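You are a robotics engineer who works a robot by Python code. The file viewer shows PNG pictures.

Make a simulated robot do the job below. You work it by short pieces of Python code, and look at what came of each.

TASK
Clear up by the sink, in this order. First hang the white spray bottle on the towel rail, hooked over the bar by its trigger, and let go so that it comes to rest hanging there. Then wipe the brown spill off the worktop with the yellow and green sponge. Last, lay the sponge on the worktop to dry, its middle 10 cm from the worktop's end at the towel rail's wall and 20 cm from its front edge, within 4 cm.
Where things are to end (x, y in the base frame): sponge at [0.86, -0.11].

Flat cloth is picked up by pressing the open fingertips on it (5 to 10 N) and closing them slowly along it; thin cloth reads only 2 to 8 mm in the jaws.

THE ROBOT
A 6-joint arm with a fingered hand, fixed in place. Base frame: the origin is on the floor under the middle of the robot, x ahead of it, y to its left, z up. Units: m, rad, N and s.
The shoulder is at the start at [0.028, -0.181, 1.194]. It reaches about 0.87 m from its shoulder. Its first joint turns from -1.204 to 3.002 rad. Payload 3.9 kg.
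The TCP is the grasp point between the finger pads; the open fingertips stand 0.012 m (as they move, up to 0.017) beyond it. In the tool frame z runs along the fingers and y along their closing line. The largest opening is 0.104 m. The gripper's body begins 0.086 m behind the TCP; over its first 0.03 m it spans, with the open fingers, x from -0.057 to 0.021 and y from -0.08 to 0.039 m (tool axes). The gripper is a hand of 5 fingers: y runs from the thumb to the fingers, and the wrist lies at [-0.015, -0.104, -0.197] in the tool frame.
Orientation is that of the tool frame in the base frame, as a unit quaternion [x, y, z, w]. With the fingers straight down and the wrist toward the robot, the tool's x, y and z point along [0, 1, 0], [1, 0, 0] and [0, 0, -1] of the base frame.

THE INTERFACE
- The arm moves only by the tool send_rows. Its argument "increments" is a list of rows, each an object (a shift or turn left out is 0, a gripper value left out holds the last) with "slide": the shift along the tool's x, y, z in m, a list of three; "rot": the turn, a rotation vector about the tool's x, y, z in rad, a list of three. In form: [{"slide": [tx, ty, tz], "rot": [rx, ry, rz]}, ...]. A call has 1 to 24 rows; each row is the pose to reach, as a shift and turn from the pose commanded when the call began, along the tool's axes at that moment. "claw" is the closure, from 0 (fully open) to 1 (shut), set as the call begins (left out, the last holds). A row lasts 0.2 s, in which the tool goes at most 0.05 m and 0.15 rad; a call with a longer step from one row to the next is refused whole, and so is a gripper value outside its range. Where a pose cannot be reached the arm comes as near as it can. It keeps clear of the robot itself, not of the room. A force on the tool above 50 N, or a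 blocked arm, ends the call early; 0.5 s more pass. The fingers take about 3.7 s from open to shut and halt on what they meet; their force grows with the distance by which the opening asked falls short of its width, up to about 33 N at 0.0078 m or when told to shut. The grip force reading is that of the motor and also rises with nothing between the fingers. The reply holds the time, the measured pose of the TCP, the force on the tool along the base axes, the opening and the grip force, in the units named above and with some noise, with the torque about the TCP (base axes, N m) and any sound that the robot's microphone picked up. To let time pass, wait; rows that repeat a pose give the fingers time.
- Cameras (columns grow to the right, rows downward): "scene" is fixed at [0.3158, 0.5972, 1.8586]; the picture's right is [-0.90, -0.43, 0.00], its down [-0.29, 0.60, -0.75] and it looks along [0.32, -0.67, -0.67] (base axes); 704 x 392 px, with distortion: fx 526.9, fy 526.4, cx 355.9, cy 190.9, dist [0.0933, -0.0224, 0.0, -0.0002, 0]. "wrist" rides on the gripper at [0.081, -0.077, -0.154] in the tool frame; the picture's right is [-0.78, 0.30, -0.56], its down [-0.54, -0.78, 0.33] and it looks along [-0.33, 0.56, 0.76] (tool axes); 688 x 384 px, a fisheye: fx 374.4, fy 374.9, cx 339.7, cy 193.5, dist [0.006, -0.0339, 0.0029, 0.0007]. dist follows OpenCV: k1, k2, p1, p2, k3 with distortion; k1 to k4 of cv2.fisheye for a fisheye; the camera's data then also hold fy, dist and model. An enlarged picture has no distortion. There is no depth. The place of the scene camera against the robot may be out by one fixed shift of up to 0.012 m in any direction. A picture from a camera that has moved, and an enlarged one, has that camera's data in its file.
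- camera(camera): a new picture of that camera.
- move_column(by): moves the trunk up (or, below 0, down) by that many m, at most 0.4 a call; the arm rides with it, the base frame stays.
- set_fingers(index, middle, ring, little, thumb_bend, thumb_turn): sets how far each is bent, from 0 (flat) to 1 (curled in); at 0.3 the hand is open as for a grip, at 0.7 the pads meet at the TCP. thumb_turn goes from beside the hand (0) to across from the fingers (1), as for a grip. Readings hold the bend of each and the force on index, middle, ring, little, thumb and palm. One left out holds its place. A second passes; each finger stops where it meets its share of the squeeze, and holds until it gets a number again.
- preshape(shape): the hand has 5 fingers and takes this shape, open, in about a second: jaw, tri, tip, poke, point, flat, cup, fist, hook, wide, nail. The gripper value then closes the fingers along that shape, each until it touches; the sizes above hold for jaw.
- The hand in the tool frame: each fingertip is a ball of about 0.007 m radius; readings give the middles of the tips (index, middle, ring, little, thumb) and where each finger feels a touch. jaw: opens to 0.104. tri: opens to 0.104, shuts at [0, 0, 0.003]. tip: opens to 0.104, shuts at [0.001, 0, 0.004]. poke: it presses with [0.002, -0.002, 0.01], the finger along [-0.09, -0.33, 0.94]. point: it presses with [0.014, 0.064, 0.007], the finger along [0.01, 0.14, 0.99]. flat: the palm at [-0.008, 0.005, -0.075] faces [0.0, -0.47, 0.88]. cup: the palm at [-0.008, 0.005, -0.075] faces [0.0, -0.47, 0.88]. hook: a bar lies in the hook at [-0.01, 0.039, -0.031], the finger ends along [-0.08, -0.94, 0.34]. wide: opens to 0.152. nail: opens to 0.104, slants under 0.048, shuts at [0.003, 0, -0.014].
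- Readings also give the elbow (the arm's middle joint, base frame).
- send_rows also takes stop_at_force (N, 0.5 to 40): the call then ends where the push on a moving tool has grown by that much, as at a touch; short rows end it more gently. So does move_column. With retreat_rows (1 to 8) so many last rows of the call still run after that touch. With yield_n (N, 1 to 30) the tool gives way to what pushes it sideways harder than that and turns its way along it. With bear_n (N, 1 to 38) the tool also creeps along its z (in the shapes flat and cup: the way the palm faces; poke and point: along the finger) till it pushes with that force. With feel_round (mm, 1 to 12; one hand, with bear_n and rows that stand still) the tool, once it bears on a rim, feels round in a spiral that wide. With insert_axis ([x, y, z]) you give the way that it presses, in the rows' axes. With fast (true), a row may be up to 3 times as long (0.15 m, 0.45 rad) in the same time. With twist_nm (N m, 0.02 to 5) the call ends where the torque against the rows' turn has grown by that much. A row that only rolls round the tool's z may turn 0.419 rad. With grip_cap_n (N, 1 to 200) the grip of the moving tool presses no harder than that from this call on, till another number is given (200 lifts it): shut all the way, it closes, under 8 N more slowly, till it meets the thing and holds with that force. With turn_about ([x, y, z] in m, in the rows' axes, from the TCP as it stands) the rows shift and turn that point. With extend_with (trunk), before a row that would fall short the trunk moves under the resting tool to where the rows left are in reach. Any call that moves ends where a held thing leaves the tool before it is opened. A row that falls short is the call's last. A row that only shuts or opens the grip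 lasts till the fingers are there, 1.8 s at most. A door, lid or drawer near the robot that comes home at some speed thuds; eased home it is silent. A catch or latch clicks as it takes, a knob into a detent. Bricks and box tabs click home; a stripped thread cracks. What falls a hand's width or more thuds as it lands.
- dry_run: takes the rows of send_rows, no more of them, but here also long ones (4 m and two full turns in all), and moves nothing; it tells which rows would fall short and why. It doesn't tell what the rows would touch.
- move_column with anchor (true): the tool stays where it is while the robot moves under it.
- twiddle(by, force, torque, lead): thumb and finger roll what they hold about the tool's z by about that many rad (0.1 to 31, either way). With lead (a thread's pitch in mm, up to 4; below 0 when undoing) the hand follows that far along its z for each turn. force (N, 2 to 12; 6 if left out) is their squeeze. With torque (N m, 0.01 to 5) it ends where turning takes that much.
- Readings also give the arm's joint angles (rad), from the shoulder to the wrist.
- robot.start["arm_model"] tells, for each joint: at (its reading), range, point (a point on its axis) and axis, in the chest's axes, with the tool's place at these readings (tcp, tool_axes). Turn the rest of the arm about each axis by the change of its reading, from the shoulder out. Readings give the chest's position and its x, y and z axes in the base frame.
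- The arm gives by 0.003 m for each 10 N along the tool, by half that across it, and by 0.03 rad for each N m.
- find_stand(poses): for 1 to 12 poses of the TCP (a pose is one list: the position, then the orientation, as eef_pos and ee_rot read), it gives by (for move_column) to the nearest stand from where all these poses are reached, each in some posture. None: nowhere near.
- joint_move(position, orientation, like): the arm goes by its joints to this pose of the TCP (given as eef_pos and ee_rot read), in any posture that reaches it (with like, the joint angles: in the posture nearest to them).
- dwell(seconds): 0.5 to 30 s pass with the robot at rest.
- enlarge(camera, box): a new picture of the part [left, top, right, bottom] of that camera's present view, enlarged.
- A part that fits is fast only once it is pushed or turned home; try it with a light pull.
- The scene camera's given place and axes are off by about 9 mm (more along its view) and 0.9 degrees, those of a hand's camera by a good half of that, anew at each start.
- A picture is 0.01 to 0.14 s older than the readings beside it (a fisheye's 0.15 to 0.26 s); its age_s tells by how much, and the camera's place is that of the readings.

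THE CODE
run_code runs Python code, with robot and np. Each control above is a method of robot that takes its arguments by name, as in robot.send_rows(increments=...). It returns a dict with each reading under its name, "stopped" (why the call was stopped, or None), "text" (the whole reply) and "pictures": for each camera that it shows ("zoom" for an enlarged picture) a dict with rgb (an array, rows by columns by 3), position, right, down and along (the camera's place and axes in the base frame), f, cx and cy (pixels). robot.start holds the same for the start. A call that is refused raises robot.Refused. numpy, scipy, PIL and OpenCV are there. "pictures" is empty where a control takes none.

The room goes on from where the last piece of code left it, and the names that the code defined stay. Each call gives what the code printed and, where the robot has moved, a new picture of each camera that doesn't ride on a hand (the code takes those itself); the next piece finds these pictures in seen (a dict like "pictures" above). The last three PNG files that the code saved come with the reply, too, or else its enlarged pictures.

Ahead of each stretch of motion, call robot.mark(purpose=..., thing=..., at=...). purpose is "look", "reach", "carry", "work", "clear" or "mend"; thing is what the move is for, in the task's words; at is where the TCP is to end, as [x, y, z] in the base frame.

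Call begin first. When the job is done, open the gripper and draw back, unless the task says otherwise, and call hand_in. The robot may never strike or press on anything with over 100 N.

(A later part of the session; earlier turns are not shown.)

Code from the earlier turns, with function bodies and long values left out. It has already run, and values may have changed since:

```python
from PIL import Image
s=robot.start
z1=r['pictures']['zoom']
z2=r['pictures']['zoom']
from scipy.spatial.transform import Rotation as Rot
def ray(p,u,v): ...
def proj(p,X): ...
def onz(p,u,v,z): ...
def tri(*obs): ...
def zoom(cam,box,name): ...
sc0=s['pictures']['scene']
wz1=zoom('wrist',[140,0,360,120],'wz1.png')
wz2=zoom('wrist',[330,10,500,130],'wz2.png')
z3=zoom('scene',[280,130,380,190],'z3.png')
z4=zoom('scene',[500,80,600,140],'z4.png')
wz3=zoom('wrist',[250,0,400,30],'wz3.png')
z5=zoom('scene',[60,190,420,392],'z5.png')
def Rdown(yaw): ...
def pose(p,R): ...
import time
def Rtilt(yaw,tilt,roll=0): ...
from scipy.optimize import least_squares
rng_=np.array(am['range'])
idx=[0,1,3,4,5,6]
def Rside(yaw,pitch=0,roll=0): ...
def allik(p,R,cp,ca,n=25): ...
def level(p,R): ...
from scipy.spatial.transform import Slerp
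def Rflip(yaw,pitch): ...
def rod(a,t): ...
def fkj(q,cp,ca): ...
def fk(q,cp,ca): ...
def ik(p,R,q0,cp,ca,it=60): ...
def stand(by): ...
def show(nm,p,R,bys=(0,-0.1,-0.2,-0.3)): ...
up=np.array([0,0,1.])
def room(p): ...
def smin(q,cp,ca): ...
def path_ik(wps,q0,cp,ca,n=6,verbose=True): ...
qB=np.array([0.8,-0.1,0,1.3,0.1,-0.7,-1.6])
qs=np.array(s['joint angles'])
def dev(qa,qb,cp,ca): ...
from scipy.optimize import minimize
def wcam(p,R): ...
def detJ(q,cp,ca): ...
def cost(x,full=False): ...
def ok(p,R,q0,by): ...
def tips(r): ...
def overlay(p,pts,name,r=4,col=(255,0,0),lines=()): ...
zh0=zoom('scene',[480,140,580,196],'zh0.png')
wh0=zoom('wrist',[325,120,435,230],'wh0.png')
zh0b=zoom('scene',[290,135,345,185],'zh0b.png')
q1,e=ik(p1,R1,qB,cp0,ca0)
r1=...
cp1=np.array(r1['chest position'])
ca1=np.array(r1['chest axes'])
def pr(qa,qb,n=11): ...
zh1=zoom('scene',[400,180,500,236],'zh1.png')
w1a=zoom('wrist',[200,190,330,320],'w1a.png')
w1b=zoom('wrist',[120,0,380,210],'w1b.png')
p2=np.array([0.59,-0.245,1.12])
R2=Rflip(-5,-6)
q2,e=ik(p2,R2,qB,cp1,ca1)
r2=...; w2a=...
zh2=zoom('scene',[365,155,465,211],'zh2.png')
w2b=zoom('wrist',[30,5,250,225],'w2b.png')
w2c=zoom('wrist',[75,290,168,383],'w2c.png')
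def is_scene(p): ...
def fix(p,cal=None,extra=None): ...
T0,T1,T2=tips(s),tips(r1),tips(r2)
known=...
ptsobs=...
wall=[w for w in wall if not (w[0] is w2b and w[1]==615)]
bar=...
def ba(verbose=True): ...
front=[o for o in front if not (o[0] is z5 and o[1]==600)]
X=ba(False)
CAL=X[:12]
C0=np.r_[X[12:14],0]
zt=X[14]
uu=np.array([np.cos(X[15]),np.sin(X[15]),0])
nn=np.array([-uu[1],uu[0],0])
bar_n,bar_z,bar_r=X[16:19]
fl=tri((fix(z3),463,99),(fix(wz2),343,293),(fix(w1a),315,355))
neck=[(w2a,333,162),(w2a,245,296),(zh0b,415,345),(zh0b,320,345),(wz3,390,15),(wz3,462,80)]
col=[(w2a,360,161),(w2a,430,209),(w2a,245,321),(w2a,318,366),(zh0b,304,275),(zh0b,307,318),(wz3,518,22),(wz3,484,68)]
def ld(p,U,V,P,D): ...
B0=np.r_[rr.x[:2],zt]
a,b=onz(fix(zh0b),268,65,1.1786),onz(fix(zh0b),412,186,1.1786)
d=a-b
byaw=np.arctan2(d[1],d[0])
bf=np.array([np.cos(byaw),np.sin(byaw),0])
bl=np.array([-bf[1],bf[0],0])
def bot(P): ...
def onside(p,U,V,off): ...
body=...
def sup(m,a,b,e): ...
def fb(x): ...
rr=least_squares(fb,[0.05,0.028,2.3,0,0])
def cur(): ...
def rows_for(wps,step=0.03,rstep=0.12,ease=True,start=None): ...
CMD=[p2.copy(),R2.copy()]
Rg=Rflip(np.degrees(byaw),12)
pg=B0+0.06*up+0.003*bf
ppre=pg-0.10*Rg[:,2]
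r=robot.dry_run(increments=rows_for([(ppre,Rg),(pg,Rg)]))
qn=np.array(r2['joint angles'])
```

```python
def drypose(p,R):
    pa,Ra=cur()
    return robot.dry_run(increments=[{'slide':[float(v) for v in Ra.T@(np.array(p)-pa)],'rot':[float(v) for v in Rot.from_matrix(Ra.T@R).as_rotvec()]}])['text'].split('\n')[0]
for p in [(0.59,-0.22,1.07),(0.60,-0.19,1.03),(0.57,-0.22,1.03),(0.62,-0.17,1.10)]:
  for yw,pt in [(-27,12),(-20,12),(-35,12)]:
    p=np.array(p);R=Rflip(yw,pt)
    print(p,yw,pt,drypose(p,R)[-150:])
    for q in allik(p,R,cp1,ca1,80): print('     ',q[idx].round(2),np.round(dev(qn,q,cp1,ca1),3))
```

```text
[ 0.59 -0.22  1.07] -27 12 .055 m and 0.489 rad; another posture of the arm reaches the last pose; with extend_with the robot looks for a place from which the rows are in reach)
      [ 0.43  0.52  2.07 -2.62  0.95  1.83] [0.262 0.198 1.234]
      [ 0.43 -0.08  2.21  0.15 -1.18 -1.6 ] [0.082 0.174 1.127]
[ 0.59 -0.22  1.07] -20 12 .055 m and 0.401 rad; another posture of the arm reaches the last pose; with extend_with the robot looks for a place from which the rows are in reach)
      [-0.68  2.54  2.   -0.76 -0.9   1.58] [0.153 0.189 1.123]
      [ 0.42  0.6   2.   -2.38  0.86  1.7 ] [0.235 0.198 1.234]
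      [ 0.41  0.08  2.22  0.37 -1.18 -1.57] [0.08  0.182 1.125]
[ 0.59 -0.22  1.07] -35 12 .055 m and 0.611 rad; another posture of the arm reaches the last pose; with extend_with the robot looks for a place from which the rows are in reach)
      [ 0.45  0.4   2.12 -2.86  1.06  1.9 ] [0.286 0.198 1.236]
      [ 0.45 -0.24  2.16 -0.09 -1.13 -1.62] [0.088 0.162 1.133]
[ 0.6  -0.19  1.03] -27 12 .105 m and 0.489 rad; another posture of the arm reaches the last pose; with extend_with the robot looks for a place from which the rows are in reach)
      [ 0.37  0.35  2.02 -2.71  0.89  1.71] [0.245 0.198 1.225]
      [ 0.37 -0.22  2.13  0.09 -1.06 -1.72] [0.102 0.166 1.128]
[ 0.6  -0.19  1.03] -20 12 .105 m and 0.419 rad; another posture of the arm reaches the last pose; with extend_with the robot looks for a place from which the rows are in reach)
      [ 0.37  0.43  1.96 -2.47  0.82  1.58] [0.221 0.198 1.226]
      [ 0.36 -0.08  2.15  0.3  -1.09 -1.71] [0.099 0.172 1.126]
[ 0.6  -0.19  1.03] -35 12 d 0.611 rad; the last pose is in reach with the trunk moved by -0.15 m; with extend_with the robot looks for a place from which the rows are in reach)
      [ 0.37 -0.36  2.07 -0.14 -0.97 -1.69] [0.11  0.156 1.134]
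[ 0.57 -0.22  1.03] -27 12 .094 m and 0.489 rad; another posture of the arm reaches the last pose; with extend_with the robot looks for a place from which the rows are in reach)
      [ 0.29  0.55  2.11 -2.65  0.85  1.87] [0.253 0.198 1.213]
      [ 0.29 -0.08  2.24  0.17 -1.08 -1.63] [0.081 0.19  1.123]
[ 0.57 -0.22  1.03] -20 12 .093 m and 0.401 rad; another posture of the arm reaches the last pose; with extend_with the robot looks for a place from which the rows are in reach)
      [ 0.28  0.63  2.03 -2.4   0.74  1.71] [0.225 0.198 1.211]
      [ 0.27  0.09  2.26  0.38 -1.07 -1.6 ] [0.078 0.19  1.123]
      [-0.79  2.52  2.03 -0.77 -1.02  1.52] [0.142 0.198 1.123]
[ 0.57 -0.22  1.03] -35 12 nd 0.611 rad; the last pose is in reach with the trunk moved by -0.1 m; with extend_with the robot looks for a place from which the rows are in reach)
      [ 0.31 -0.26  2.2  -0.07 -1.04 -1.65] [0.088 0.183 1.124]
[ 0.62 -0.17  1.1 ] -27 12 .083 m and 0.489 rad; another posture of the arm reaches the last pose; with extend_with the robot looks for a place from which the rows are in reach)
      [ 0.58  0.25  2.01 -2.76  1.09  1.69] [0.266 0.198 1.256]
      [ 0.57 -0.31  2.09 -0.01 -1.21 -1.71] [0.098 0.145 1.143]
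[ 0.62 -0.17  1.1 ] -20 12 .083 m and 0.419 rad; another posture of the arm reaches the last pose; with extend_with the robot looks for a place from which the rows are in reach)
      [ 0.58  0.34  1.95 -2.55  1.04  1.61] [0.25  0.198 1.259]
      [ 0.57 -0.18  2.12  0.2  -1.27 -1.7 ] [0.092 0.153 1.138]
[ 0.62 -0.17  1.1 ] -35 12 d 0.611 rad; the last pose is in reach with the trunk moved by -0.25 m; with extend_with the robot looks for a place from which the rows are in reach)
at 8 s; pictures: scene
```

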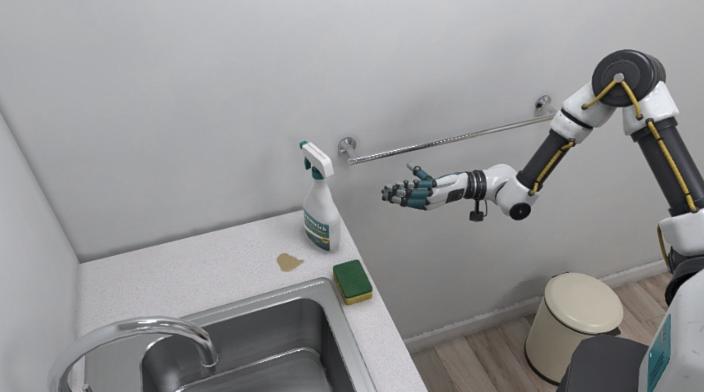

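```python
def seeds_for(q):
    S=[]
    for a in ([q[0],q[1],0,q[3]],[q[0],q[1]+0.4,0,q[3]-0.2],[q[0]-1.2,2.4,0,q[3]]):
        for d5,sg,d7 in [(0,1,0),(np.pi,-1,np.pi),(np.pi,-1,-np.pi),(-np.pi,-1,np.pi),(-np.pi,-1,-np.pi),(0,1,np.pi),(0,1,-np.pi),(np.pi,-1,0),(-np.pi,-1,0)]:
            S.append(np.clip(np.r_[a,q[4]+d5,sg*q[5],q[6]+d7],rng_[:,0],rng_[:,1]))
    return S
def sols(p,R,q,cp,ca):
    sol=[]
    for q0 in seeds_for(q):
        qq,e=ik(p,R,q0,cp,ca,30)
        if e<0.012 and not any(np.abs(qq-t).max()<0.1 for t in sol): sol.append(qq)
    return sol
rs=np.random.RandomState(3);t0=time.time();res=[]
while time.time()-t0<45 and len(res)<70:
    q=np.array([rs.uniform(0.2,1.5),rs.uniform(-0.3,0.7),0,rs.uniform(0.8,2.1),rs.uniform(-0.7,1.2),rs.uniform(-1.9,-0.3),rs.uniform(-2.0,0.4)])
    p,R,_=fk(q,cp1,ca1)
    if len(sols(p,R,q,cp1,ca1))!=1: continue
    t=drypose(p,R);res.append((q,'another posture' in t or 'short' not in t))
for q,o in sorted(res,key=lambda a:a[0][6]): print(q[idx].round(2),o)
```

```text
[ 0.56  0.15  1.07 -0.32 -1.08 -1.79] True
[ 1.12  0.04  1.86 -0.4  -1.36 -1.75] True
[ 0.26 -0.24  1.77 -0.12 -1.07 -1.62] False
[ 0.64 -0.24  1.92 -0.15 -0.71 -1.62] True
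[ 1.05 -0.04  1.84 -0.04 -0.36 -1.58] True
[ 1.14  0.18  1.58 -0.57 -1.78 -1.52] True
[ 1.09  0.14  1.45 -0.52 -1.36 -1.5 ] True
[ 1.26 -0.02  1.29 -0.15 -0.8  -1.44] True
[ 0.94  0.31  0.85  0.09 -1.89 -1.41] True
[ 0.43 -0.05  0.89 -0.4  -1.71 -1.3 ] True
[ 0.63  0.08  1.18 -0.14 -1.   -1.22] True
[ 0.2   0.35  0.91 -0.36 -1.51 -1.03] True
[ 0.81 -0.28  1.71 -0.2  -1.02 -0.98] True
[ 1.05  0.26  1.27 -0.27 -1.25 -0.87] True
[ 0.57 -0.24  1.98 -0.14 -0.42 -0.84] False
[ 0.76  0.08  1.77 -0.5  -0.64 -0.8 ] True
[ 0.66  0.21  0.88 -0.36 -0.79 -0.55] True
[ 1.36  0.25  1.17 -0.25 -1.74 -0.52] True
[ 0.28 -0.06  2.06 -0.26 -0.79 -0.44] True
[ 0.96  0.06  1.23 -0.37 -1.6  -0.4 ] True
[ 0.66  0.26  0.96 -0.42 -1.22 -0.39] True
[ 0.55 -0.07  1.65 -0.13 -0.61 -0.35] True
[ 1.02  0.07  1.52 -0.33 -1.59 -0.26] True
[ 0.77  0.07  1.58 -0.44 -1.54 -0.04] True
[ 1.32  0.36  1.62  0.46 -1.64  0.05] True
[ 0.29  0.52  1.31 -0.5  -1.62  0.06] True
[ 1.19  0.06  0.96 -0.31 -1.67  0.15] True
[ 1.16  0.18  1.45  0.09 -1.44  0.16] True
[ 0.61  0.27  1.65  0.91 -1.29  0.25] True
[ 0.25  0.45  1.55  0.69 -1.02  0.25] True
[ 1.33  0.09  1.32  0.51 -1.26  0.26] True
[ 0.4  -0.2   0.97  0.35 -1.6   0.29] False
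[ 1.44  0.14  0.89 -0.59 -1.77  0.3 ] True
[ 1.46  0.07  1.07 -0.24 -0.58  0.32] True
[ 1.01  0.18  1.05  1.04 -1.13  0.38] True
[ 1.16 -0.09  1.04 -0.15 -0.32  0.38] True
[ 0.29  0.08  1.45 -0.23 -0.35  0.4 ] True
at 8 s; pictures: scene
```

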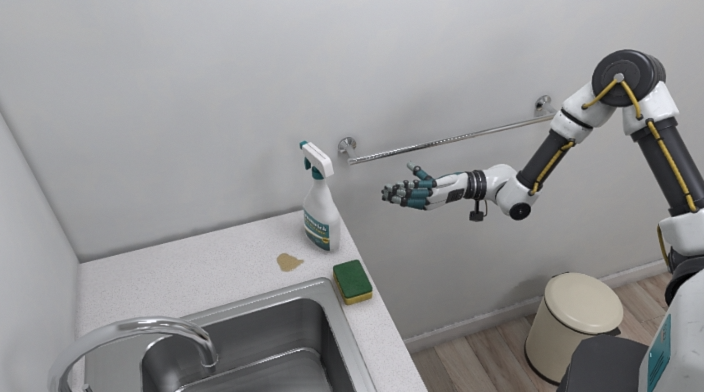

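```python
Rg=Rflip(np.degrees(byaw),15);pg=B0+0.07*up+0.002*bf
Rpre=Rflip(-17,15);ppre=pg-0.088*Rg[:,2]-0.012*bl
out=[]
for x in (0.57,0.60):
 for y in (-0.20,-0.23,-0.26):
  for z in (1.06,1.10):
   for yw in (-20,-28,-36):
    for pt in (10,20):
     for rl in (160,180,200,220):
        p=np.array([x,y,z]);R=Rside(yw,pt,rl)
        q,e=ik(p,R,qB,cp1,ca1)
        if e>1e-3 or q[1]<-0.13 or q[4]>0.2: continue
        d=dev(qn,q,cp1,ca1)
        if d[1]<0.16: continue
        S=sols(p,R,q,cp1,ca1)
        L=np.linalg.norm(p-p2)+np.linalg.norm(p-ppre)+0.15*(Rot.from_matrix(R.T@R2).magnitude()+Rot.from_matrix(R.T@Rpre).magnitude())
        out.append((len(S),round(L,3),p,yw,pt,rl,q[idx].round(2),np.round(d,3)))
for o in sorted(out,key=lambda o:o[:2])[:20]: print(*o)
for by in (0,-0.1):
    cp,ca=stand(by);path_ik([((0.6,-0.23,1.06),Rflip(-30,15)),(ppre,Rpre),(pg,Rg)],qB,cp,ca,n=3)
```

```text
2 0.272 [ 0.6  -0.23  1.1 ] -28 10 180 [ 0.5  -0.05  2.19  0.14 -1.2  -1.58] [0.081 0.161 1.135]
2 0.284 [ 0.6  -0.23  1.06] -28 10 180 [ 0.41 -0.05  2.16  0.16 -1.08 -1.61] [0.089 0.163 1.13 ]
2 0.324 [ 0.6  -0.23  1.1 ] -28 10 200 [ 0.41 -0.07  2.18  0.12 -0.89 -1.33] [0.084 0.172 1.136]
2 0.331 [ 0.57 -0.2   1.1 ] -20 10 160 [ 0.57 -0.1   2.28  0.2  -1.59 -1.91] [0.072 0.185 1.125]
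2 0.336 [ 0.6  -0.23  1.06] -28 10 200 [ 0.32 -0.07  2.14  0.15 -0.77 -1.35] [0.094 0.17  1.133]
2 0.343 [ 0.6  -0.23  1.1 ] -28 20 200 [ 0.5  -0.06  2.18  0.09 -1.13 -1.19] [0.081 0.162 1.136]
2 0.355 [ 0.6  -0.23  1.06] -28 20 200 [ 0.4  -0.06  2.15  0.11 -1.   -1.21] [0.089 0.163 1.131]
2 0.392 [ 0.57 -0.26  1.1 ] -36 10 200 [ 0.35 -0.09  2.24 -0.06 -0.89 -1.24] [0.053 0.183 1.131]
2 0.406 [ 0.57 -0.26  1.06] -36 10 200 [ 0.26 -0.09  2.2  -0.05 -0.75 -1.23] [0.072 0.182 1.129]
2 0.424 [ 0.57 -0.26  1.06] -36 20 200 [ 0.34 -0.07  2.22 -0.06 -1.   -1.12] [0.064 0.175 1.126]
2 0.427 [ 0.6  -0.26  1.1 ] -28 10 220 [ 0.33  0.    2.11  0.01 -0.55 -0.89] [0.091 0.163 1.147]
2 0.449 [ 0.57 -0.26  1.1 ] -28 10 220 [ 0.26  0.    2.21  0.01 -0.59 -0.89] [0.058 0.192 1.133]
2 0.463 [ 0.57 -0.26  1.06] -28 10 220 [ 0.18  0.    2.15  0.01 -0.45 -0.9 ] [0.08  0.189 1.132]
2 0.465 [ 0.57 -0.26  1.1 ] -28 20 220 [ 0.34  0.    2.25 -0.01 -0.86 -0.8 ] [0.049 0.187 1.129]
2 0.479 [ 0.57 -0.26  1.06] -28 20 220 [ 0.25  0.    2.2  -0.01 -0.72 -0.8 ] [0.067 0.187 1.127]
3 0.295 [ 0.57 -0.23  1.1 ] -28 10 180 [ 0.45 -0.06  2.3   0.14 -1.26 -1.58] [0.066 0.191 1.125]
3 0.307 [ 0.57 -0.23  1.06] -28 10 180 [ 0.34 -0.06  2.27  0.16 -1.12 -1.61] [0.072 0.192 1.123]
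3 0.313 [ 0.57 -0.23  1.1 ] -28 20 180 [ 0.56 -0.02  2.27  0.16 -1.47 -1.44] [0.068 0.177 1.126]
3 0.325 [ 0.57 -0.23  1.06] -28 20 180 [ 0.44 -0.02  2.26  0.17 -1.35 -1.46] [0.071 0.182 1.123]
3 0.334 [ 0.57 -0.23  1.1 ] -28 10 160 [ 0.57 -0.1   2.26  0.07 -1.55 -1.87] [0.071 0.169 1.128]
[ 0.625 -0.208  1.041] [ 0.47 -0.09  2.05  0.18 -1.12 -1.61] e 0.000 s 0.113 elb(u,n,z) [-0.31  0.55  0.9 ] wr [-0.2   0.34  1.11]
[ 0.65  -0.185  1.022] [ 0.5  -0.09  1.94  0.26 -1.05 -1.68] e 0.000 s 0.120 elb(u,n,z) [-0.3   0.54  0.91] wr [-0.17  0.32  1.09]
[ 0.675 -0.163  1.003] [ 0.53 -0.1   1.82  0.35 -0.99 -1.77] e 0.000 s 0.123 elb(u,n,z) [-0.29  0.54  0.91] wr [-0.15  0.31  1.07]
[ 0.702 -0.172  0.995] [ 0.58 -0.1   1.69  0.3  -0.9  -1.74] e 0.000 s 0.123 elb(u,n,z) [-0.28  0.53  0.92] wr [-0.13  0.29  1.06]
[ 0.73  -0.182  0.987] [ 0.65 -0.1   1.55  0.24 -0.8  -1.7 ] e 0.000 s 0.117 elb(u,n,z) [-0.27  0.52  0.93] wr [-0.11  0.28  1.05]
[ 0.757 -0.191  0.98 ] [ 0.72 -0.1   1.39  0.17 -0.69 -1.65] e 0.000 s 0.104 elb(u,n,z) [-0.26  0.5   0.95] wr [-0.09  0.26  1.05]
[ 0.625 -0.208  1.041] [ 0.68 -0.11  2.17  0.13 -1.44 -1.55] e 0.000 s 0.093 elb(u,n,z) [-0.25  0.5   0.84] wr [-0.2   0.34  1.11]
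[ 0.65  -0.185  1.022] [ 0.67 -0.12  2.09  0.2  -1.36 -1.6 ] e 0.000 s 0.104 elb(u,n,z) [-0.25  0.5   0.84] wr [-0.17  0.32  1.09]
[ 0.675 -0.163  1.003] [ 0.67 -0.12  1.99  0.28 -1.28 -1.66] e 0.000 s 0.114 elb(u,n,z) [-0.24  0.5   0.84] wr [-0.15  0.31  1.07]
[ 0.702 -0.172  0.995] [ 0.7  -0.12  1.87  0.22 -1.19 -1.64] e 0.000 s 0.124 elb(u,n,z) [-0.24  0.49  0.85] wr [-0.13  0.29  1.06]
[ 0.73  -0.182  0.987] [ 0.74 -0.12  1.74  0.17 -1.09 -1.62] e 0.000 s 0.129 elb(u,n,z) [-0.23  0.49  0.86] wr [-0.11  0.28  1.05]
[ 0.757 -0.191  0.98 ] [ 0.79 -0.12  1.6   0.11 -0.98 -1.58] e 0.000 s 0.127 elb(u,n,z) [-0.22  0.48  0.87] wr [-0.09  0.26  1.05]
at 8 s; pictures: none, as the robot has not moved
```

```python
HP=np.array([[0.006,0.059,0.003,.01],[-0.011,0.059,0.004,.01],[-0.028,0.06,0,.01],[-0.043,0.057,-0.019,.01],[0,-0.06,0.002,.01],[0.012,0.055,-0.04,.012],[-0.047,0.05,-0.045,.012],[0.01,0.02,-0.085,.02],[-0.042,0.02,-0.085,.02],[0,-0.05,-0.06,.02],[-0.015,-0.03,-0.11,.04],[-0.015,-0.104,-0.197,.06],[0.081,-0.077,-0.154,.03]])
def clear(p,R,bottle=True):
    W=p+HP[:,:3]@R.T;r=HP[:,3];Q=room(W)
    dbar=(np.hypot(Q[:,1]-bar_n,Q[:,2]-bar_z)-r).min()
    dtop=(np.hypot(np.maximum(-Q[:,0],0),np.maximum(Q[:,2]-zt,0))-r).min()
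    db=(np.hypot(np.maximum(np.linalg.norm(W[:,:2]-B0[:2],axis=1)-0.055,0),np.maximum(W[:,2]-1.18,0))-r).min()
    return np.array([dbar,dtop,db])
for p,yw,pt in [((0.6,-0.25,1.09),-37,12),((0.6,-0.25,1.09),-40,12),((0.59,-0.26,1.09),-40,12)]:
    p=np.array(p);R=Rflip(yw,pt);q,e=ik(p,R,qB,cp1,ca1)
    print(p,yw,drypose(p,R)[-150:-70])
    for qq in sols(p,R,q,cp1,ca1):
        print('  ',qq[idx].round(2),round(ik(p,R,qq,cp1,ca1)[1],4),np.round(dev(qn,qq,cp1,ca1),3),np.min([clear(*fk(qn*(1-t)+qq*t,cp1,ca1)[:2]) for t in np.linspace(0,1,41)],0))
pr(qn,q)
```

```text
[ 0.6  -0.25  1.09] -37 .032 m and 0.628 rad; another posture of the arm reaches the last pose; with ext
   [ 0.51 -0.12  2.13 -0.06 -1.17 -1.52] 0.0 [0.089 0.142 1.14 ] [0.0697 0.1654 0.0501]
   [ 0.51  0.49  2.08 -2.82  1.08  1.95] 0.0 [0.279 0.185 1.244] [0.1134 0.1103 0.0501]
[ 0.6  -0.25  1.09] -40 .032 m and 0.663 rad; another posture of the arm reaches the last pose; with ext
   [ 0.52 -0.17  2.11 -0.15 -1.15 -1.51] 0.0 [0.093 0.137 1.143] [0.0674 0.1654 0.0482]
[ 0.59 -0.26  1.09] -40 .033 m and 0.663 rad; another posture of the arm reaches the last pose; with ext
   [ 0.5  -0.13  2.15 -0.12 -1.17 -1.5 ] 0.0 [0.078 0.145 1.139] [0.0743 0.1679 0.0599]
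   [ 0.5   0.51  2.12 -2.86  1.12  2.01] 0.0044 [0.292 0.187 1.242] [0.1134 0.1098 0.06  ]
0.0 [ 0.591 -0.241  1.123] room [-0.08  0.2   1.12] z [ 0.99 -0.08  0.1 ] x [ 0.1  -0.01 -0.99] elb [ 0.23 -0.36  1.39] wr [ 0.38 -0.33  1.12]
0.1 [ 0.578 -0.265  1.134] room [-0.11  0.19  1.13] z [ 1.   -0.03  0.09] x [ 0.09  0.01 -1.  ] elb [ 0.17 -0.43  1.36] wr [ 0.38 -0.36  1.13]
0.2 [ 0.564 -0.285  1.139] room [-0.13  0.19  1.14] z [0.99 0.01 0.11] x [ 0.11 -0.01 -0.99] elb [ 0.12 -0.48  1.31] wr [ 0.37 -0.39  1.13]
0.3 [ 0.552 -0.3    1.137] room [-0.15  0.18  1.14] z [0.99 0.02 0.15] x [ 0.15 -0.04 -0.99] elb [ 0.08 -0.51  1.24] wr [ 0.36 -0.41  1.13]
0.4 [ 0.549 -0.311  1.13 ] room [-0.16  0.18  1.13] z [ 0.98 -0.01  0.19] x [ 0.19 -0.09 -0.98] elb [ 0.05 -0.51  1.16] wr [ 0.35 -0.41  1.12]
0.5 [ 0.553 -0.32   1.121] room [-0.17  0.17  1.12] z [ 0.97 -0.08  0.22] x [ 0.2  -0.14 -0.97] elb [ 0.04 -0.49  1.08] wr [ 0.35 -0.41  1.11]
0.6 [ 0.564 -0.325  1.112] room [-0.16  0.16  1.11] z [ 0.96 -0.19  0.23] x [ 0.19 -0.18 -0.96] elb [ 0.06 -0.45  1.  ] wr [ 0.35 -0.39  1.1 ]
0.7 [ 0.578 -0.325  1.104] room [-0.15  0.15  1.1 ] z [ 0.93 -0.32  0.2 ] x [ 0.15 -0.18 -0.97] elb [ 0.08 -0.39  0.94] wr [ 0.36 -0.36  1.09]
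0.8 [ 0.59  -0.317  1.098] room [-0.14  0.15  1.1 ] z [ 0.88 -0.46  0.12] x [ 0.07 -0.13 -0.99] elb [ 0.12 -0.31  0.9 ] wr [ 0.37 -0.32  1.1 ]
0.9 [ 0.595 -0.296  1.093] room [-0.12  0.16  1.09] z [ 0.82 -0.57 -0.02] x [-0.04 -0.02 -1.  ] elb [ 0.16 -0.23  0.89] wr [ 0.37 -0.27  1.12]
1.0 [ 0.59 -0.26  1.09] room [-0.1   0.19  1.09] z [ 0.75 -0.63 -0.21] x [-0.16  0.13 -0.98] elb [ 0.19 -0.14  0.91] wr [ 0.38 -0.22  1.15]
at 8 s; pictures: scene
```

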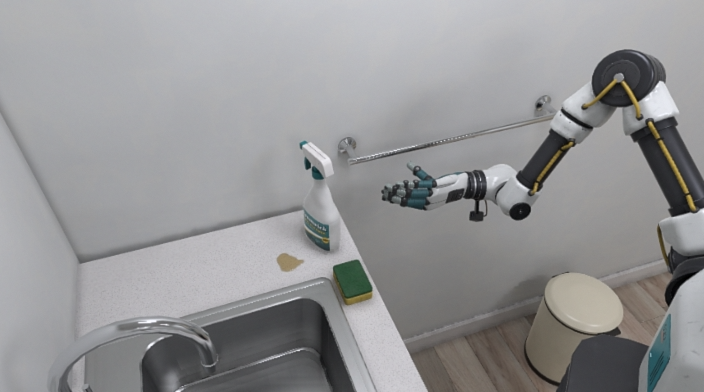

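```python
p3=np.array([0.6,-0.25,1.09]);R3=Rflip(-40,12);q3,e=ik(p3,R3,qB,cp1,ca1)
P3=pose(p3,R3)
robot.mark(purpose='reach',thing='white spray bottle',at=[float(v) for v in pg])
try:
    r=robot.joint_move(position=P3[:3],orientation=P3[3:],like=[float(v) for v in q3]);print(r['text']);r3=r
    CMD=[p3.copy(),R3.copy()]
    w3=robot.camera(camera='wrist')['pictures']['wrist'];Image.fromarray(w3['rgb']).save('w3.png')
except robot.Refused as ex: print('refused',ex)
```

```text
refused it found no way there; nothing moved
at 8 s; pictures: scene
```

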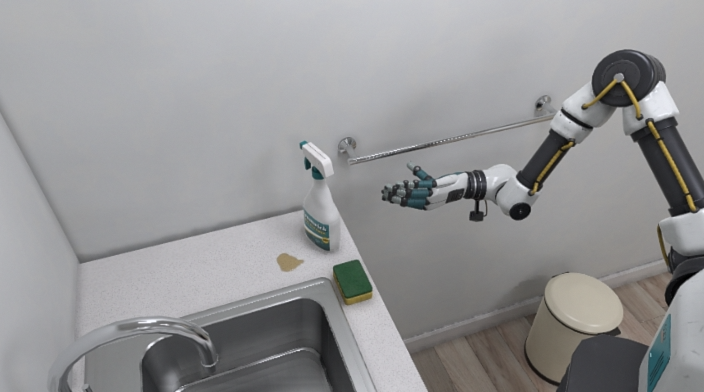

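```python
for p,yw,pt in [((0.6,-0.26,1.15),-42,20),((0.59,-0.28,1.15),-45,20),((0.58,-0.30,1.15),-48,20),((0.6,-0.25,1.14),-30,18)]:
    p=np.array(p);R=Rflip(yw,pt);q,e=ik(p,R,qB,cp1,ca1)
    print(p,yw,drypose(p,R)[-150:-70])
    for qq in sols(p,R,q,cp1,ca1):
        print('  ',qq[idx].round(2),round(ik(p,R,qq,cp1,ca1)[1],4),np.round(dev(qn,qq,cp1,ca1),3),np.min([clear(*fk(qn*(1-t)+qq*t,cp1,ca1)[:2]) for t in np.linspace(0,1,41)],0))
```

```text
[ 0.6  -0.26  1.15] -42 .035 m and 0.768 rad; another posture of the arm reaches the last pose; with ext
   [ 0.76 -0.12  2.08 -0.16 -1.48 -1.39] 0.0 [0.096 0.108 1.16 ] [0.0796 0.1957 0.0471]
   [ 0.77  0.46  2.04 -2.82  1.42  2.02] 0.0 [0.311 0.178 1.284] [0.1134 0.1487 0.0471]
[ 0.59 -0.28  1.15] -45 0.044 m and 0.82 rad; another posture of the arm reaches the last pose; with ext
   [ 0.75 -0.08  2.1  -0.17 -1.49 -1.35] 0.0 [0.078 0.109 1.158] [0.0847 0.1957 0.0627]
   [ 0.75  0.52  2.07 -2.82  1.43  2.07] 0.0 [0.316 0.171 1.282] [0.1134 0.1542 0.0627]
[ 0.58 -0.3   1.15] -48 .061 m and 0.855 rad; another posture of the arm reaches the last pose; with ext
   [ 0.74 -0.03  2.12 -0.18 -1.5  -1.31] 0.0 [0.065 0.108 1.157] [0.0867 0.1957 0.0808]
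   [ 0.74  0.58  2.09 -2.82  1.45  2.13] 0.0 [0.321 0.164 1.28 ] [0.1134 0.1615 0.0808]
   [-0.39  2.54  2.17  0.04 -0.83  1.22] 0.0 [0.153 0.164 1.15 ] [0.1108 0.0981 0.0808]
[ 0.6  -0.25  1.14] -30 .022 m and 0.593 rad; another posture of the arm reaches the last pose; with ext
   [ 0.69  0.04  2.16  0.17 -1.46 -1.41] 0.0 [0.082 0.138 1.145] [0.081  0.1957 0.053 ]
   [ 0.69  0.59  2.   -2.53  1.22  1.92] 0.0 [0.284 0.185 1.277] [0.1134 0.1639 0.053 ]
   [-0.45  2.53  2.03 -0.45 -0.65  1.49] 0.0 [0.15  0.182 1.14 ] [0.1134 0.0961 0.053 ]
at 8 s; pictures: scene
```

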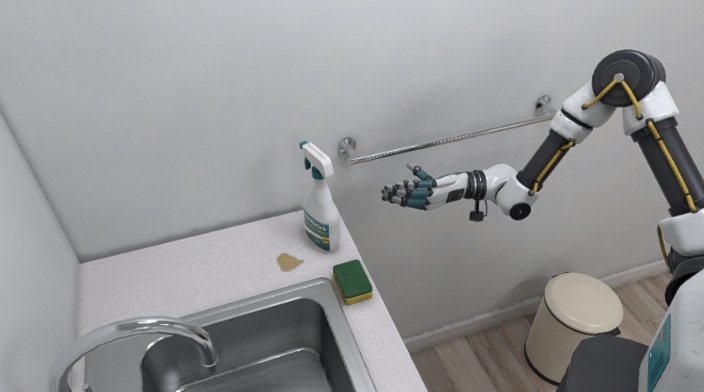

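```python
p3=np.array([0.6,-0.26,1.15]);R3=Rflip(-42,18);q3,e=ik(p3,R3,qB,cp1,ca1)
print([q[idx].round(2) for q in sols(p3,R3,q3,cp1,ca1)])
P3=pose(p3,R3)
try:
    r=robot.joint_move(position=P3[:3],orientation=P3[3:],like=[float(v) for v in q3]);print(r['text']);r3=r
    CMD=[p3.copy(),R3.copy()]
    w3=robot.camera(camera='wrist')['pictures']['wrist'];Image.fromarray(w3['rgb']).save('w3.png')
except robot.Refused as ex: print('refused',ex)
```

```text
[array([ 0.74, -0.13,  2.09, -0.17, -1.44, -1.42]), array([ 0.75,  0.45,  2.06, -2.84,  1.39,  2.  ])]
refused it found no way there; nothing moved
at 8 s; pictures: scene
```

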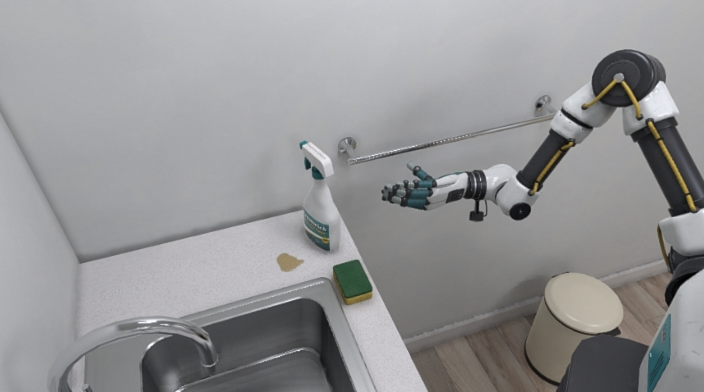

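```python
p3=np.array([0.6,-0.25,1.09]);R3=Rflip(-40,12);q3,e=ik(p3,R3,qB,cp1,ca1)
P3=pose(p3,R3);t0=time.time()
try:
    r=robot.joint_move(position=P3[:3],orientation=P3[3:]);print(r['text']);r3=r
    CMD=[p3.copy(),R3.copy()]
    w3=robot.camera(camera='wrist')['pictures']['wrist'];Image.fromarray(w3['rgb']).save('w3.png')
except robot.Refused as ex: print('refused',ex,time.time()-t0)
```

```text
refused it found no way there; nothing moved 0.26731348037719727
at 8 s; pictures: scene
```

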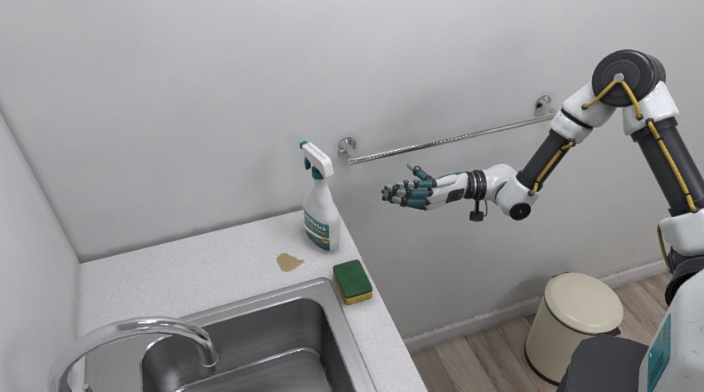

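```python
qn1=np.array(r1['joint angles'])
def sd(q,cp=None,ca=None):
    cp=cp1 if cp is None else cp;ca=ca1 if ca is None else ca
    pp,RR,P,A=fkj(q,cp,ca);J=np.r_[np.cross(A[idx],pp-P[idx]).T,0.3*A[idx].T]
    return np.linalg.svd(J,compute_uv=False)[-1]*np.sign(np.linalg.det(J))
for nm,a,b in [('exec1',qs,qn1),('ref1',qs,q1),('ref2',qn1,q2),('ref3',qn,q3)]:
    print(nm,np.array([sd(a*(1-t)+b*t) for t in np.linspace(0,1,16)]).round(3))
for q5 in (0.0,0.8,1.57,2.3):
    print('q5',q5)
    for q2_ in np.arange(2.2,0.5,-0.2):
        print(round(q2_,1),np.array([int(1000*sd(np.array([0,q2_,0,2.1,q5,q6,-1.7]))) for q6 in np.arange(1.2,-1.3,-0.2)]))
```

```text
exec1 [-0.057 -0.064 -0.069 -0.073 -0.075 -0.076 -0.076 -0.076 -0.076 -0.075
 -0.073 -0.07  -0.066 -0.06  -0.055 -0.05 ]
ref1 [-0.057 -0.05  -0.042 -0.035 -0.027 -0.018 -0.01  -0.003  0.003  0.007
  0.008  0.006  0.    -0.011 -0.027 -0.049]
ref2 [-0.05  -0.048 -0.044 -0.038 -0.03  -0.021 -0.011  0.001  0.012  0.02
  0.005 -0.012 -0.029 -0.047 -0.062 -0.075]
ref3 [-0.078 -0.071 -0.06  -0.046 -0.03  -0.014 -0.004 -0.008 -0.022 -0.042
 -0.069 -0.093 -0.101 -0.107 -0.11  -0.109]
q5 0.0
2.2 [-78 -74 -67 -58 -44 -25  -3  20  44  65  80  87  85]
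2.0 [-63 -59 -54 -46 -35 -21  -3  15  33  50  63  69  70]
1.8 [-48 -45 -41 -35 -27 -16  -3  10  24  36  45  51  53]
1.6 [-31 -29 -27 -23 -18 -12  -4   5  14  22  28  32  34]
1.4 [-13 -13 -12 -11  -9  -7  -4   0   3   7  10  12  13]
1.2 [ 4  3  2  1  0 -2 -4 -5 -7 -8 -8 -8 -8]
1.0 [ 25  22  19  15  10   3  -3 -12 -20 -26 -29 -30 -30]
0.8 [ 46  42  37  31  22  11  -3 -20 -35 -46 -52 -53 -53]
0.6 [ 68  63  57  48  36  19  -3 -29 -53 -69 -75 -75 -73]
q5 0.8
2.2 [-74 -70 -62 -48 -29  -9  11  32  52  72  88  86  82]
2.0 [-57 -55 -50 -41 -26  -9   8  26  44  59  68  68  66]
1.8 [-40 -39 -36 -31 -22 -10   3  18  31  41  46  47  47]
1.6 [-23 -22 -22 -20 -16 -10  -1   7  14  20  23  24  25]
1.4 [-5 -5 -6 -7 -8 -9 -8 -7 -4 -2  0  0  2]
1.2 [ 14  11   8   4   0  -7 -15 -23 -27 -27 -25 -23 -21]
1.0 [ 34  29  24  17   7  -4 -20 -37 -51 -54 -51 -47 -44]
0.8 [ 54  47  39  28  15  -2 -22 -44 -67 -79 -74 -69 -65]
0.6 [ 74  64  52  38  20   0 -22 -46 -68 -83 -87 -85 -81]
q5 1.57
2.2 [-65 -66 -63 -52 -36 -18   0  18  36  49  57  60  62]
2.0 [-45 -47 -48 -46 -35 -18   0  18  34  42  44  44  44]
1.8 [-24 -25 -26 -27 -26 -17   0  17  25  25  25  24  24]
1.6 [-3 -3 -3 -3 -3 -3  0  3  3  3  3  3  3]
1.4 [ 18  18  19  19  20  16   0 -16 -20 -20 -19 -18 -17]
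1.2 [ 38  39  39  38  33  18   0 -18 -34 -41 -41 -39 -38]
1.0 [ 57  56  54  48  35  18   0 -18 -36 -51 -59 -60 -58]
0.8 [ 72  68  62  51  36  18   0 -18 -36 -53 -67 -75 -76]
0.6 [ 83  76  66  52  36  18   0 -18 -37 -54 -70 -83 -90]
q5 2.3
2.2 [-52 -56 -61 -64 -58 -39 -20  -3  10  21  29  36  41]
2.0 [-29 -32 -35 -36 -35 -28 -16  -5   3   9  14  17  20]
1.8 [ -5  -7  -8 -10 -11 -12 -10  -8  -5  -3  -1   0   1]
1.6 [ 17  17  16  13   9   3  -3  -9 -13 -15 -16 -16 -17]
1.4 [ 40  41  40  36  27  15   2 -10 -20 -27 -31 -33 -34]
1.2 [ 61  63  63  56  41  25   7  -9 -25 -37 -45 -49 -51]
1.0 [ 78  82  84  70  51  31  10  -9 -28 -45 -58 -64 -67]
0.8 [ 90  94  93  76  56  35  13  -8 -30 -51 -68 -79 -83]
0.6 [ 96  97  92  78  59  38  15  -7 -31 -53 -75 -92 -99]
at 8 s; pictures: none, as the robot has not moved
```

```python
def rows_from(poses,start=None):
    pa,Ra=cur() if start is None else start
    return [{'slide':[float(v) for v in Ra.T@(np.array(p)-pa)],'rot':[float(v) for v in Rot.from_matrix(Ra.T@R).as_rotvec()]} for p,R in poses]
off0=p2-fk(qn,cp1,ca1)[0];print(off0)
for dy in (-0.01,-0.005,0,0.005,0.01):
    PS=[]
    for t in np.linspace(0,1,25)[1:]:
        p,R,_=fk(qn*(1-t)+q3*t,cp1,ca1);PS.append((p+off0*(1-t)+np.array([0,dy,0])*np.sin(np.pi*t),R))
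    print(dy,robot.dry_run(increments=rows_from(PS))['text'].split('\n')[0])
```

```text
[-0.0006 -0.0038 -0.0027]
-0.01 every row is in reach
-0.005 every row is in reach
0 every row is in reach
0.005 would fall short: row 18, 19, 20, 21, 22, 23, 24 (row 18: joint 2 at its end (1 is at the shoulder); short by 0.003 m and 0.035 rad; another posture of the arm reaches the last pose; with extend_with the robot looks for a place from which the rows are in reach)
0.01 would fall short: row 18, 19, 20, 21, 22, 23, 24 (row 18: joint 2 at its end (1 is at the shoulder); short by 0.005 m and 0.035 rad; another posture of the arm reaches the last pose; with extend_with the robot looks for a place from which the rows are in reach)
at 8 s; pictures: scene
```

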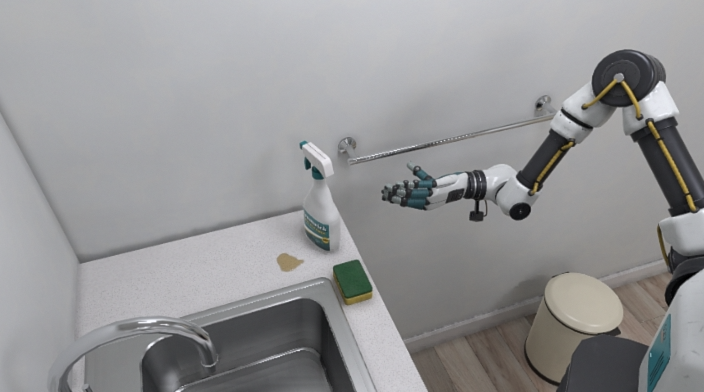

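```python
pe_=np.array([0.63,-0.215,1.035]);Re_=Rflip(-17,12);qe,e=ik(pe_,Re_,qB,cp1,ca1);print(qe)
def bez(x,t):
    d=np.zeros(7);d[idx]=x;return qn*(1-t)+qe*t+4*t*(1-t)*d
TS=np.linspace(0,1,25)
def c2(x,full=False):
    F=[fk(bez(x,t),cp1,ca1) for t in TS];ps=np.array([f[0] for f in F]);Rs=[f[1] for f in F]
    L=np.linalg.norm(np.diff(ps,axis=0),axis=1).sum()
    A=sum(np.arccos(np.clip((np.trace(a.T@b)-1)/2,-1,1)) for a,b in zip(Rs,Rs[1:]))
    m=max(sd(bez(x,t)) for t in np.linspace(0.2,0.7,21))
    if full: return L,A,m
    return L+0.1*A+60*max(0,m+0.008)
res=minimize(c2,np.zeros(6),method='SLSQP',bounds=[(-0.5,0.5)]*6,options=dict(maxiter=80));xb=res.x;print(xb,c2(xb,True),c2(np.zeros(6),True))
for t in np.linspace(0,1,11):
    q=bez(xb,t);p,R,P=fk(q,cp1,ca1);print(q[idx].round(2),round(sd(q),3),p.round(3),R[:,2].round(2),clear(p,R).round(3))
def swing(dy=0,dp=0,n=20):
    PS=[]
    for t in np.linspace(0,1,n+1)[1:]:
        p,R,_=fk(bez(xb,t),cp1,ca1);w=np.sin(np.pi*t)
        PS.append((p+off0*(1-t)+np.array([0,dy,dp])*w,R))
    return PS
for dp in (-0.02,0,0.02):
    print(dp,[(dy,'every' in robot.dry_run(increments=rows_from(swing(dy,dp)+[(p3,R3)]))['text']) for dy in (-0.016,-0.012,-0.008,-0.004,0,0.004,0.008)])
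```

```text
[ 0.4326  0.0987  0.      2.05    0.4734 -1.0406 -1.667 ]
[ 0.0298 -0.2325  0.1265 -0.4796 -0.2158  0.3993] (np.float64(0.277769400982231), np.float64(1.1127293468283015), np.float64(-0.0080000105497219)) (np.float64(0.3090956940736139), np.float64(0.6203272472187522), np.float64(0.002431420527679207))
[-0.62  2.57  2.19  2.17  1.2  -1.74] -0.078 [ 0.591 -0.241  1.123] [ 0.99 -0.08  0.1 ] [0.113 0.196 0.091]
[-0.5   2.24  2.23  1.83  0.9  -1.59] -0.061 [ 0.56  -0.245  1.116] [ 1.    0.06 -0.  ] [0.122 0.205 0.129]
[-0.39  1.93  2.25  1.52  0.61 -1.47] -0.036 [ 0.535 -0.249  1.112] [ 0.99  0.13 -0.02] [0.132 0.211 0.158]
[-0.28  1.63  2.26  1.26  0.34 -1.38] -0.013 [ 0.524 -0.257  1.107] [ 0.99  0.13 -0.01] [0.133 0.211 0.169]
[-0.17  1.36  2.26  1.03  0.09 -1.33] -0.01 [ 0.527 -0.272  1.102] [1.   0.05 0.02] [0.124 0.208 0.163]
[-0.06  1.1   2.25  0.84 -0.14 -1.3 ] -0.027 [ 0.539 -0.289  1.096] [ 1.   -0.08  0.04] [0.108 0.201 0.147]
[ 0.04  0.86  2.23  0.69 -0.35 -1.31] -0.053 [ 0.554 -0.303  1.087] [ 0.98 -0.21  0.03] [0.092 0.191 0.128]
[ 0.14  0.65  2.2   0.58 -0.55 -1.35] -0.08 [ 0.571 -0.308  1.074] [ 0.95 -0.32 -0.01] [0.082 0.174 0.108]
[ 0.24  0.44  2.16  0.51 -0.73 -1.43] -0.093 [ 0.59  -0.296  1.057] [ 0.92 -0.37 -0.08] [0.082 0.149 0.084]
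[ 0.34  0.26  2.11  0.47 -0.89 -1.53] -0.101 [ 0.61  -0.265  1.043] [ 0.92 -0.36 -0.15] [0.093 0.122 0.055]
[ 0.43  0.1   2.05  0.47 -1.04 -1.67] -0.108 [ 0.63  -0.215  1.035] [ 0.94 -0.29 -0.21] [0.111 0.109 0.041]
-0.02 [(-0.016, True), (-0.012, True), (-0.008, True), (-0.004, False), (0, False), (0.004, False), (0.008, False)]
0 [(-0.016, True), (-0.012, True), (-0.008, True), (-0.004, True), (0, True), (0.004, True), (0.008, False)]
0.02 [(-0.016, True), (-0.012, True), (-0.008, True), (-0.004, True), (0, True), (0.004, True), (0.008, True)]
at 8 s; pictures: scene
```

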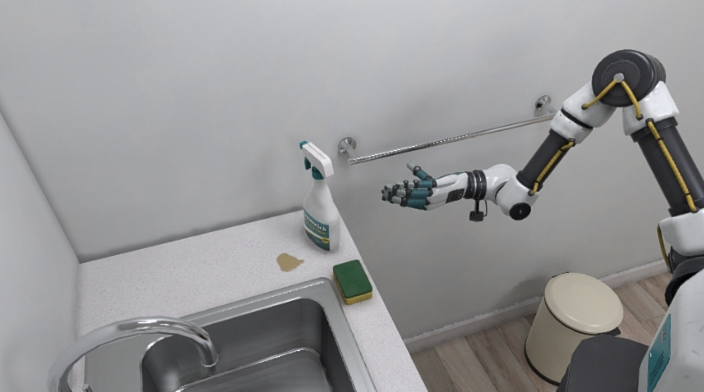

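```python
def brief(r):
    print('stopped',r['stopped'])
    for k in ('time','eef_pos','contact_force','moment','finger_gap','gripper_force','bend','finger forces','joint angles','elbow','chest position'): print(' ',k,r.get(k))
def send(rows,**kw):
    global CMD,LAST
    pa,Ra=cur()
    r=robot.send_rows(increments=rows,**kw);LAST=r
    pm=np.array(r['eef_pos']);Rm=Rot.from_quat(r['ee_rot']).as_matrix()
    CMD=[pa+Ra@np.array(rows[-1].get('slide',[0,0,0])),Ra@Rot.from_rotvec(rows[-1].get('rot',[0,0,0])).as_matrix()]
    print('miss',(pm-CMD[0]).round(4),Rot.from_matrix(Rm@CMD[1].T).as_rotvec().round(4))
    if r['stopped']: CMD=[pm,Rm]
    brief(r);return r
PS=swing(-0.005,0.005,26)[:24]
robot.mark(purpose='reach',thing='white spray bottle',at=[float(v) for v in pg])
r3=send(rows_from(PS));print(r3['text'])
w3=robot.camera(camera='wrist')['pictures']['wrist'];Image.fromarray(w3['rgb']).save('w3.png')
```

```text
miss [-0.0015 -0.0007  0.0007] [-0.0018 -0.0011  0.0043]
stopped None
  time 13.6
  eef_pos [0.6131, -0.2576, 1.0418]
  contact_force [-1.8, 0.8, -0.2]
  moment [-0.02, 0.02, 0.0]
  finger_gap 0.1038
  gripper_force 0.1
  bend [0.3, 0.3, 0.3, 0.3, 0.3, 0.97]
  finger forces [0.0, 0.1, 0.1, 0.0, 0.1, 0.1]
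  joint angles [0.367, 0.222, 0.0, 2.101, 0.469, -0.941, -1.564]
  elbow [0.1521, -0.2544, 0.895]
  chest position [-0.0107, -0.0032, 1.1963]
time: 13.6
eef_pos: [0.6131, -0.2576, 1.0418]
ee_rot: [0.145, 0.75, -0.108, 0.636]
contact_force: [-1.8, 0.8, -0.2]
moment: [-0.02, 0.02, 0.0]
finger_gap: 0.1038
gripper_force: 0.1
shape: jaw
bend: [0.3, 0.3, 0.3, 0.3, 0.3, 0.97]
finger forces: [0.0, 0.1, 0.1, 0.0, 0.1, 0.1]
fingertips: [[0.0065, 0.058, 0.0032], [-0.0114, 0.0591, 0.0047], [-0.028, 0.0588, 0.0002], [-0.0422, 0.0569, -0.0194], [0.0006, -0.0583, 0.0017]]
joint angles: [0.367, 0.222, 0.0, 2.101, 0.469, -0.941, -1.564]
elbow: [0.1521, -0.2544, 0.895]
joints allow a turn about the tool's z of: [0.873, -1.571]
trunk travel left (down, up): [-0.3, 0.157]
chest position: [-0.0107, -0.0032, 1.1963]
chest axes: [[0.9978, 0.0002, -0.067], [0.0, 1.0, 0.0026], [0.067, -0.0026, 0.9978]]
at 14 s; pictures: scene, w3.png
```

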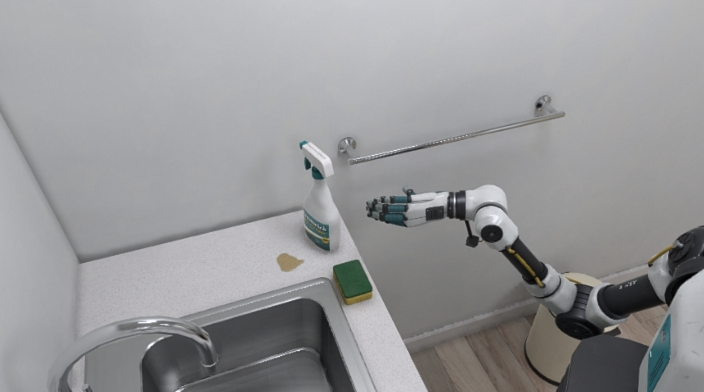

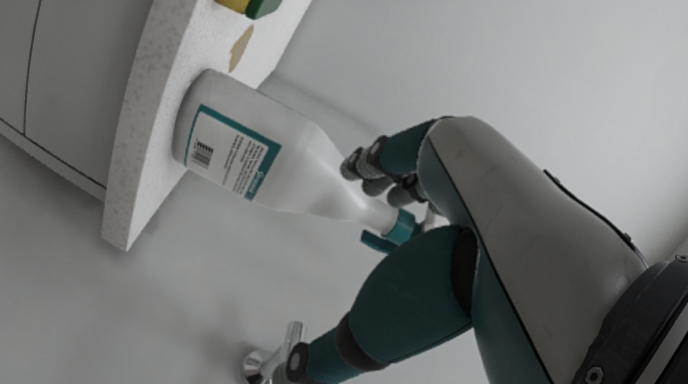

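```python
def ring(h,a,b,e=2,n=40):
    t=np.linspace(0,2*np.pi,n+1);return np.stack([a*np.sign(np.cos(t))*np.abs(np.cos(t))**(2/e),b*np.sign(np.sin(t))*np.abs(np.sin(t))**(2/e),h+0*t],1)
trig=np.array([[0.031,0.244],[0.039,0.2205],[0.039,0.2],[0.044,0.2],[0.047,0.218],[0.040,0.246]])
MODEL=[ring(0.004,0.051,0.0295,2.45),ring(0.09,0.0535,0.031,2.45),ring(0.2085,0.0167,0.0167),ring(0.227,0.0167,0.0167)]+[np.c_[trig[:,0],sg*0.0065+0*trig[:,0],trig[:,1]] for sg in (1,-1)]+[np.array([[0.0436,0,0.2688],[-0.025,0,0.2688]])]
RB0=np.stack([bf,bl,up],1)
def bottle_lines(P,R): return [P+L@R.T for L in MODEL]
def bar_lines(p):
    Bc=C0+bar_n*nn+bar_z*up;d=Bc-p['position'];m=np.cross(d,uu);m/=np.linalg.norm(m)
    return [np.array([Bc+t*uu+sg*bar_r*m for t in np.linspace(-0.025,-0.4,16)]) for sg in (1,-1)]
w3a=zoom('wrist',[345,190,425,270],'w3a.png');overlay(fix(w3a),[],'w3a.png',lines=bottle_lines(B0,RB0))
w3b=zoom('wrist',[95,55,315,275],'w3b.png');overlay(fix(w3b),[X[19:22],X[22:25],C0+zt*up],'w3b.png',lines=bottle_lines(B0,RB0))
zr=zoom('scene',[335,85,575,175],'zr.png');overlay(fix(zr),[],'zr.png',lines=bar_lines(fix(zr)))
Rg=Rflip(np.degrees(byaw),15);pg=B0+0.07*up+0.002*bf
Rpre=Rflip(-19,15);ppre=pg-0.088*Rg[:,2]-0.008*bl
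prail=C0-0.18*uu+0.05*nn+0.91*up
wps=[cur(),(pg-0.125*Rg[:,2]-0.05*bl+[0,0,0.01],Rflip(-18,13)),(ppre,Rpre),(pg-0.04*Rg[:,2],Rflip(-25,15)),(pg,Rg),(pg+[0,0,0.04],Rg),(prail+0.07*nn+0.08*up,Rflip(-45,15)),(prail,Rflip(-45,6)),(prail+0.11*nn+0.02*up,Rflip(-45,10))]
path_ik(wps,r3['joint angles'],cp1,ca1,n=1)
print(robot.dry_run(increments=rows_from(wps[1:]))['text'])
for p,R in wps[:5]: print([bot(p+R@h[:3]).round(3) for h in HP[[0,4]]],room(p+R@HP[-1,:3]).round(3))
```

```text
[ 0.626 -0.181  1.022] [ 0.42 -0.07  2.05  0.34 -1.07 -1.73] e 0.000 s 0.112 elb(u,n,z) [-0.32  0.55  0.9 ] wr [-0.19  0.34  1.08]
[ 0.677 -0.159  1.003] [ 0.53 -0.14  1.82  0.28 -0.98 -1.75] e 0.000 s 0.125 elb(u,n,z) [-0.28  0.55  0.91] wr [-0.14  0.32  1.07]
[ 0.722 -0.173  0.99 ] [ 0.62 -0.14  1.59  0.17 -0.81 -1.68] e 0.000 s 0.117 elb(u,n,z) [-0.26  0.53  0.93] wr [-0.1   0.29  1.06]
[ 0.757 -0.191  0.98 ] [ 0.71 -0.1   1.4   0.17 -0.7  -1.65] e 0.000 s 0.105 elb(u,n,z) [-0.26  0.5   0.95] wr [-0.09  0.26  1.05]
[ 0.757 -0.191  1.02 ] [ 0.76 -0.1   1.44  0.15 -0.79 -1.62] e 0.000 s 0.114 elb(u,n,z) [-0.25  0.5   0.96] wr [-0.09  0.26  1.09]
[ 0.577 -0.365  0.99 ] [ 0.23  0.31  2.03 -0.01 -0.85 -1.1 ] e 0.000 s 0.112 elb(u,n,z) [-0.45  0.51  0.89] wr [-0.28  0.31  1.06]
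[ 0.627 -0.415  0.91 ] [ 0.25  0.32  1.56 -0.16 -0.29 -1.03] e 0.000 s 0.048 elb(u,n,z) [-0.45  0.5   0.89] wr [-0.28  0.24  0.95]
[ 0.549 -0.337  0.93 ] [ 0.05  0.15  1.99 -0.2  -0.57 -1.12] e 0.000 s 0.095 elb(u,n,z) [-0.46  0.58  0.87] wr [-0.28  0.35  0.98]
every row is in reach
fingertips at the last pose, as now bent (base frame): [[0.591, -0.298, 0.924], [0.594, -0.3, 0.94], [0.594, -0.299, 0.958], [0.581, -0.289, 0.976], [0.508, -0.381, 0.93]]
[array([-0.099, -0.064,  0.126]), array([-0.086, -0.183,  0.13 ])] [-0.214  0.29   0.985]
[array([-0.126,  0.009,  0.106]), array([-0.107, -0.109,  0.112])] [-0.16   0.331  0.978]
[array([-0.09 ,  0.051,  0.086]), array([-0.073, -0.067,  0.092])] [-0.108  0.314  0.964]
[array([-0.037,  0.059,  0.074]), array([-0.033, -0.06 ,  0.08 ])] [-0.073  0.286  0.952]
[array([0.003, 0.059, 0.063]), array([ 0.004, -0.06 ,  0.069])] [-0.056  0.254  0.941]
at 14 s; pictures: scene, w3a.png, w3b.png, zr.png
```

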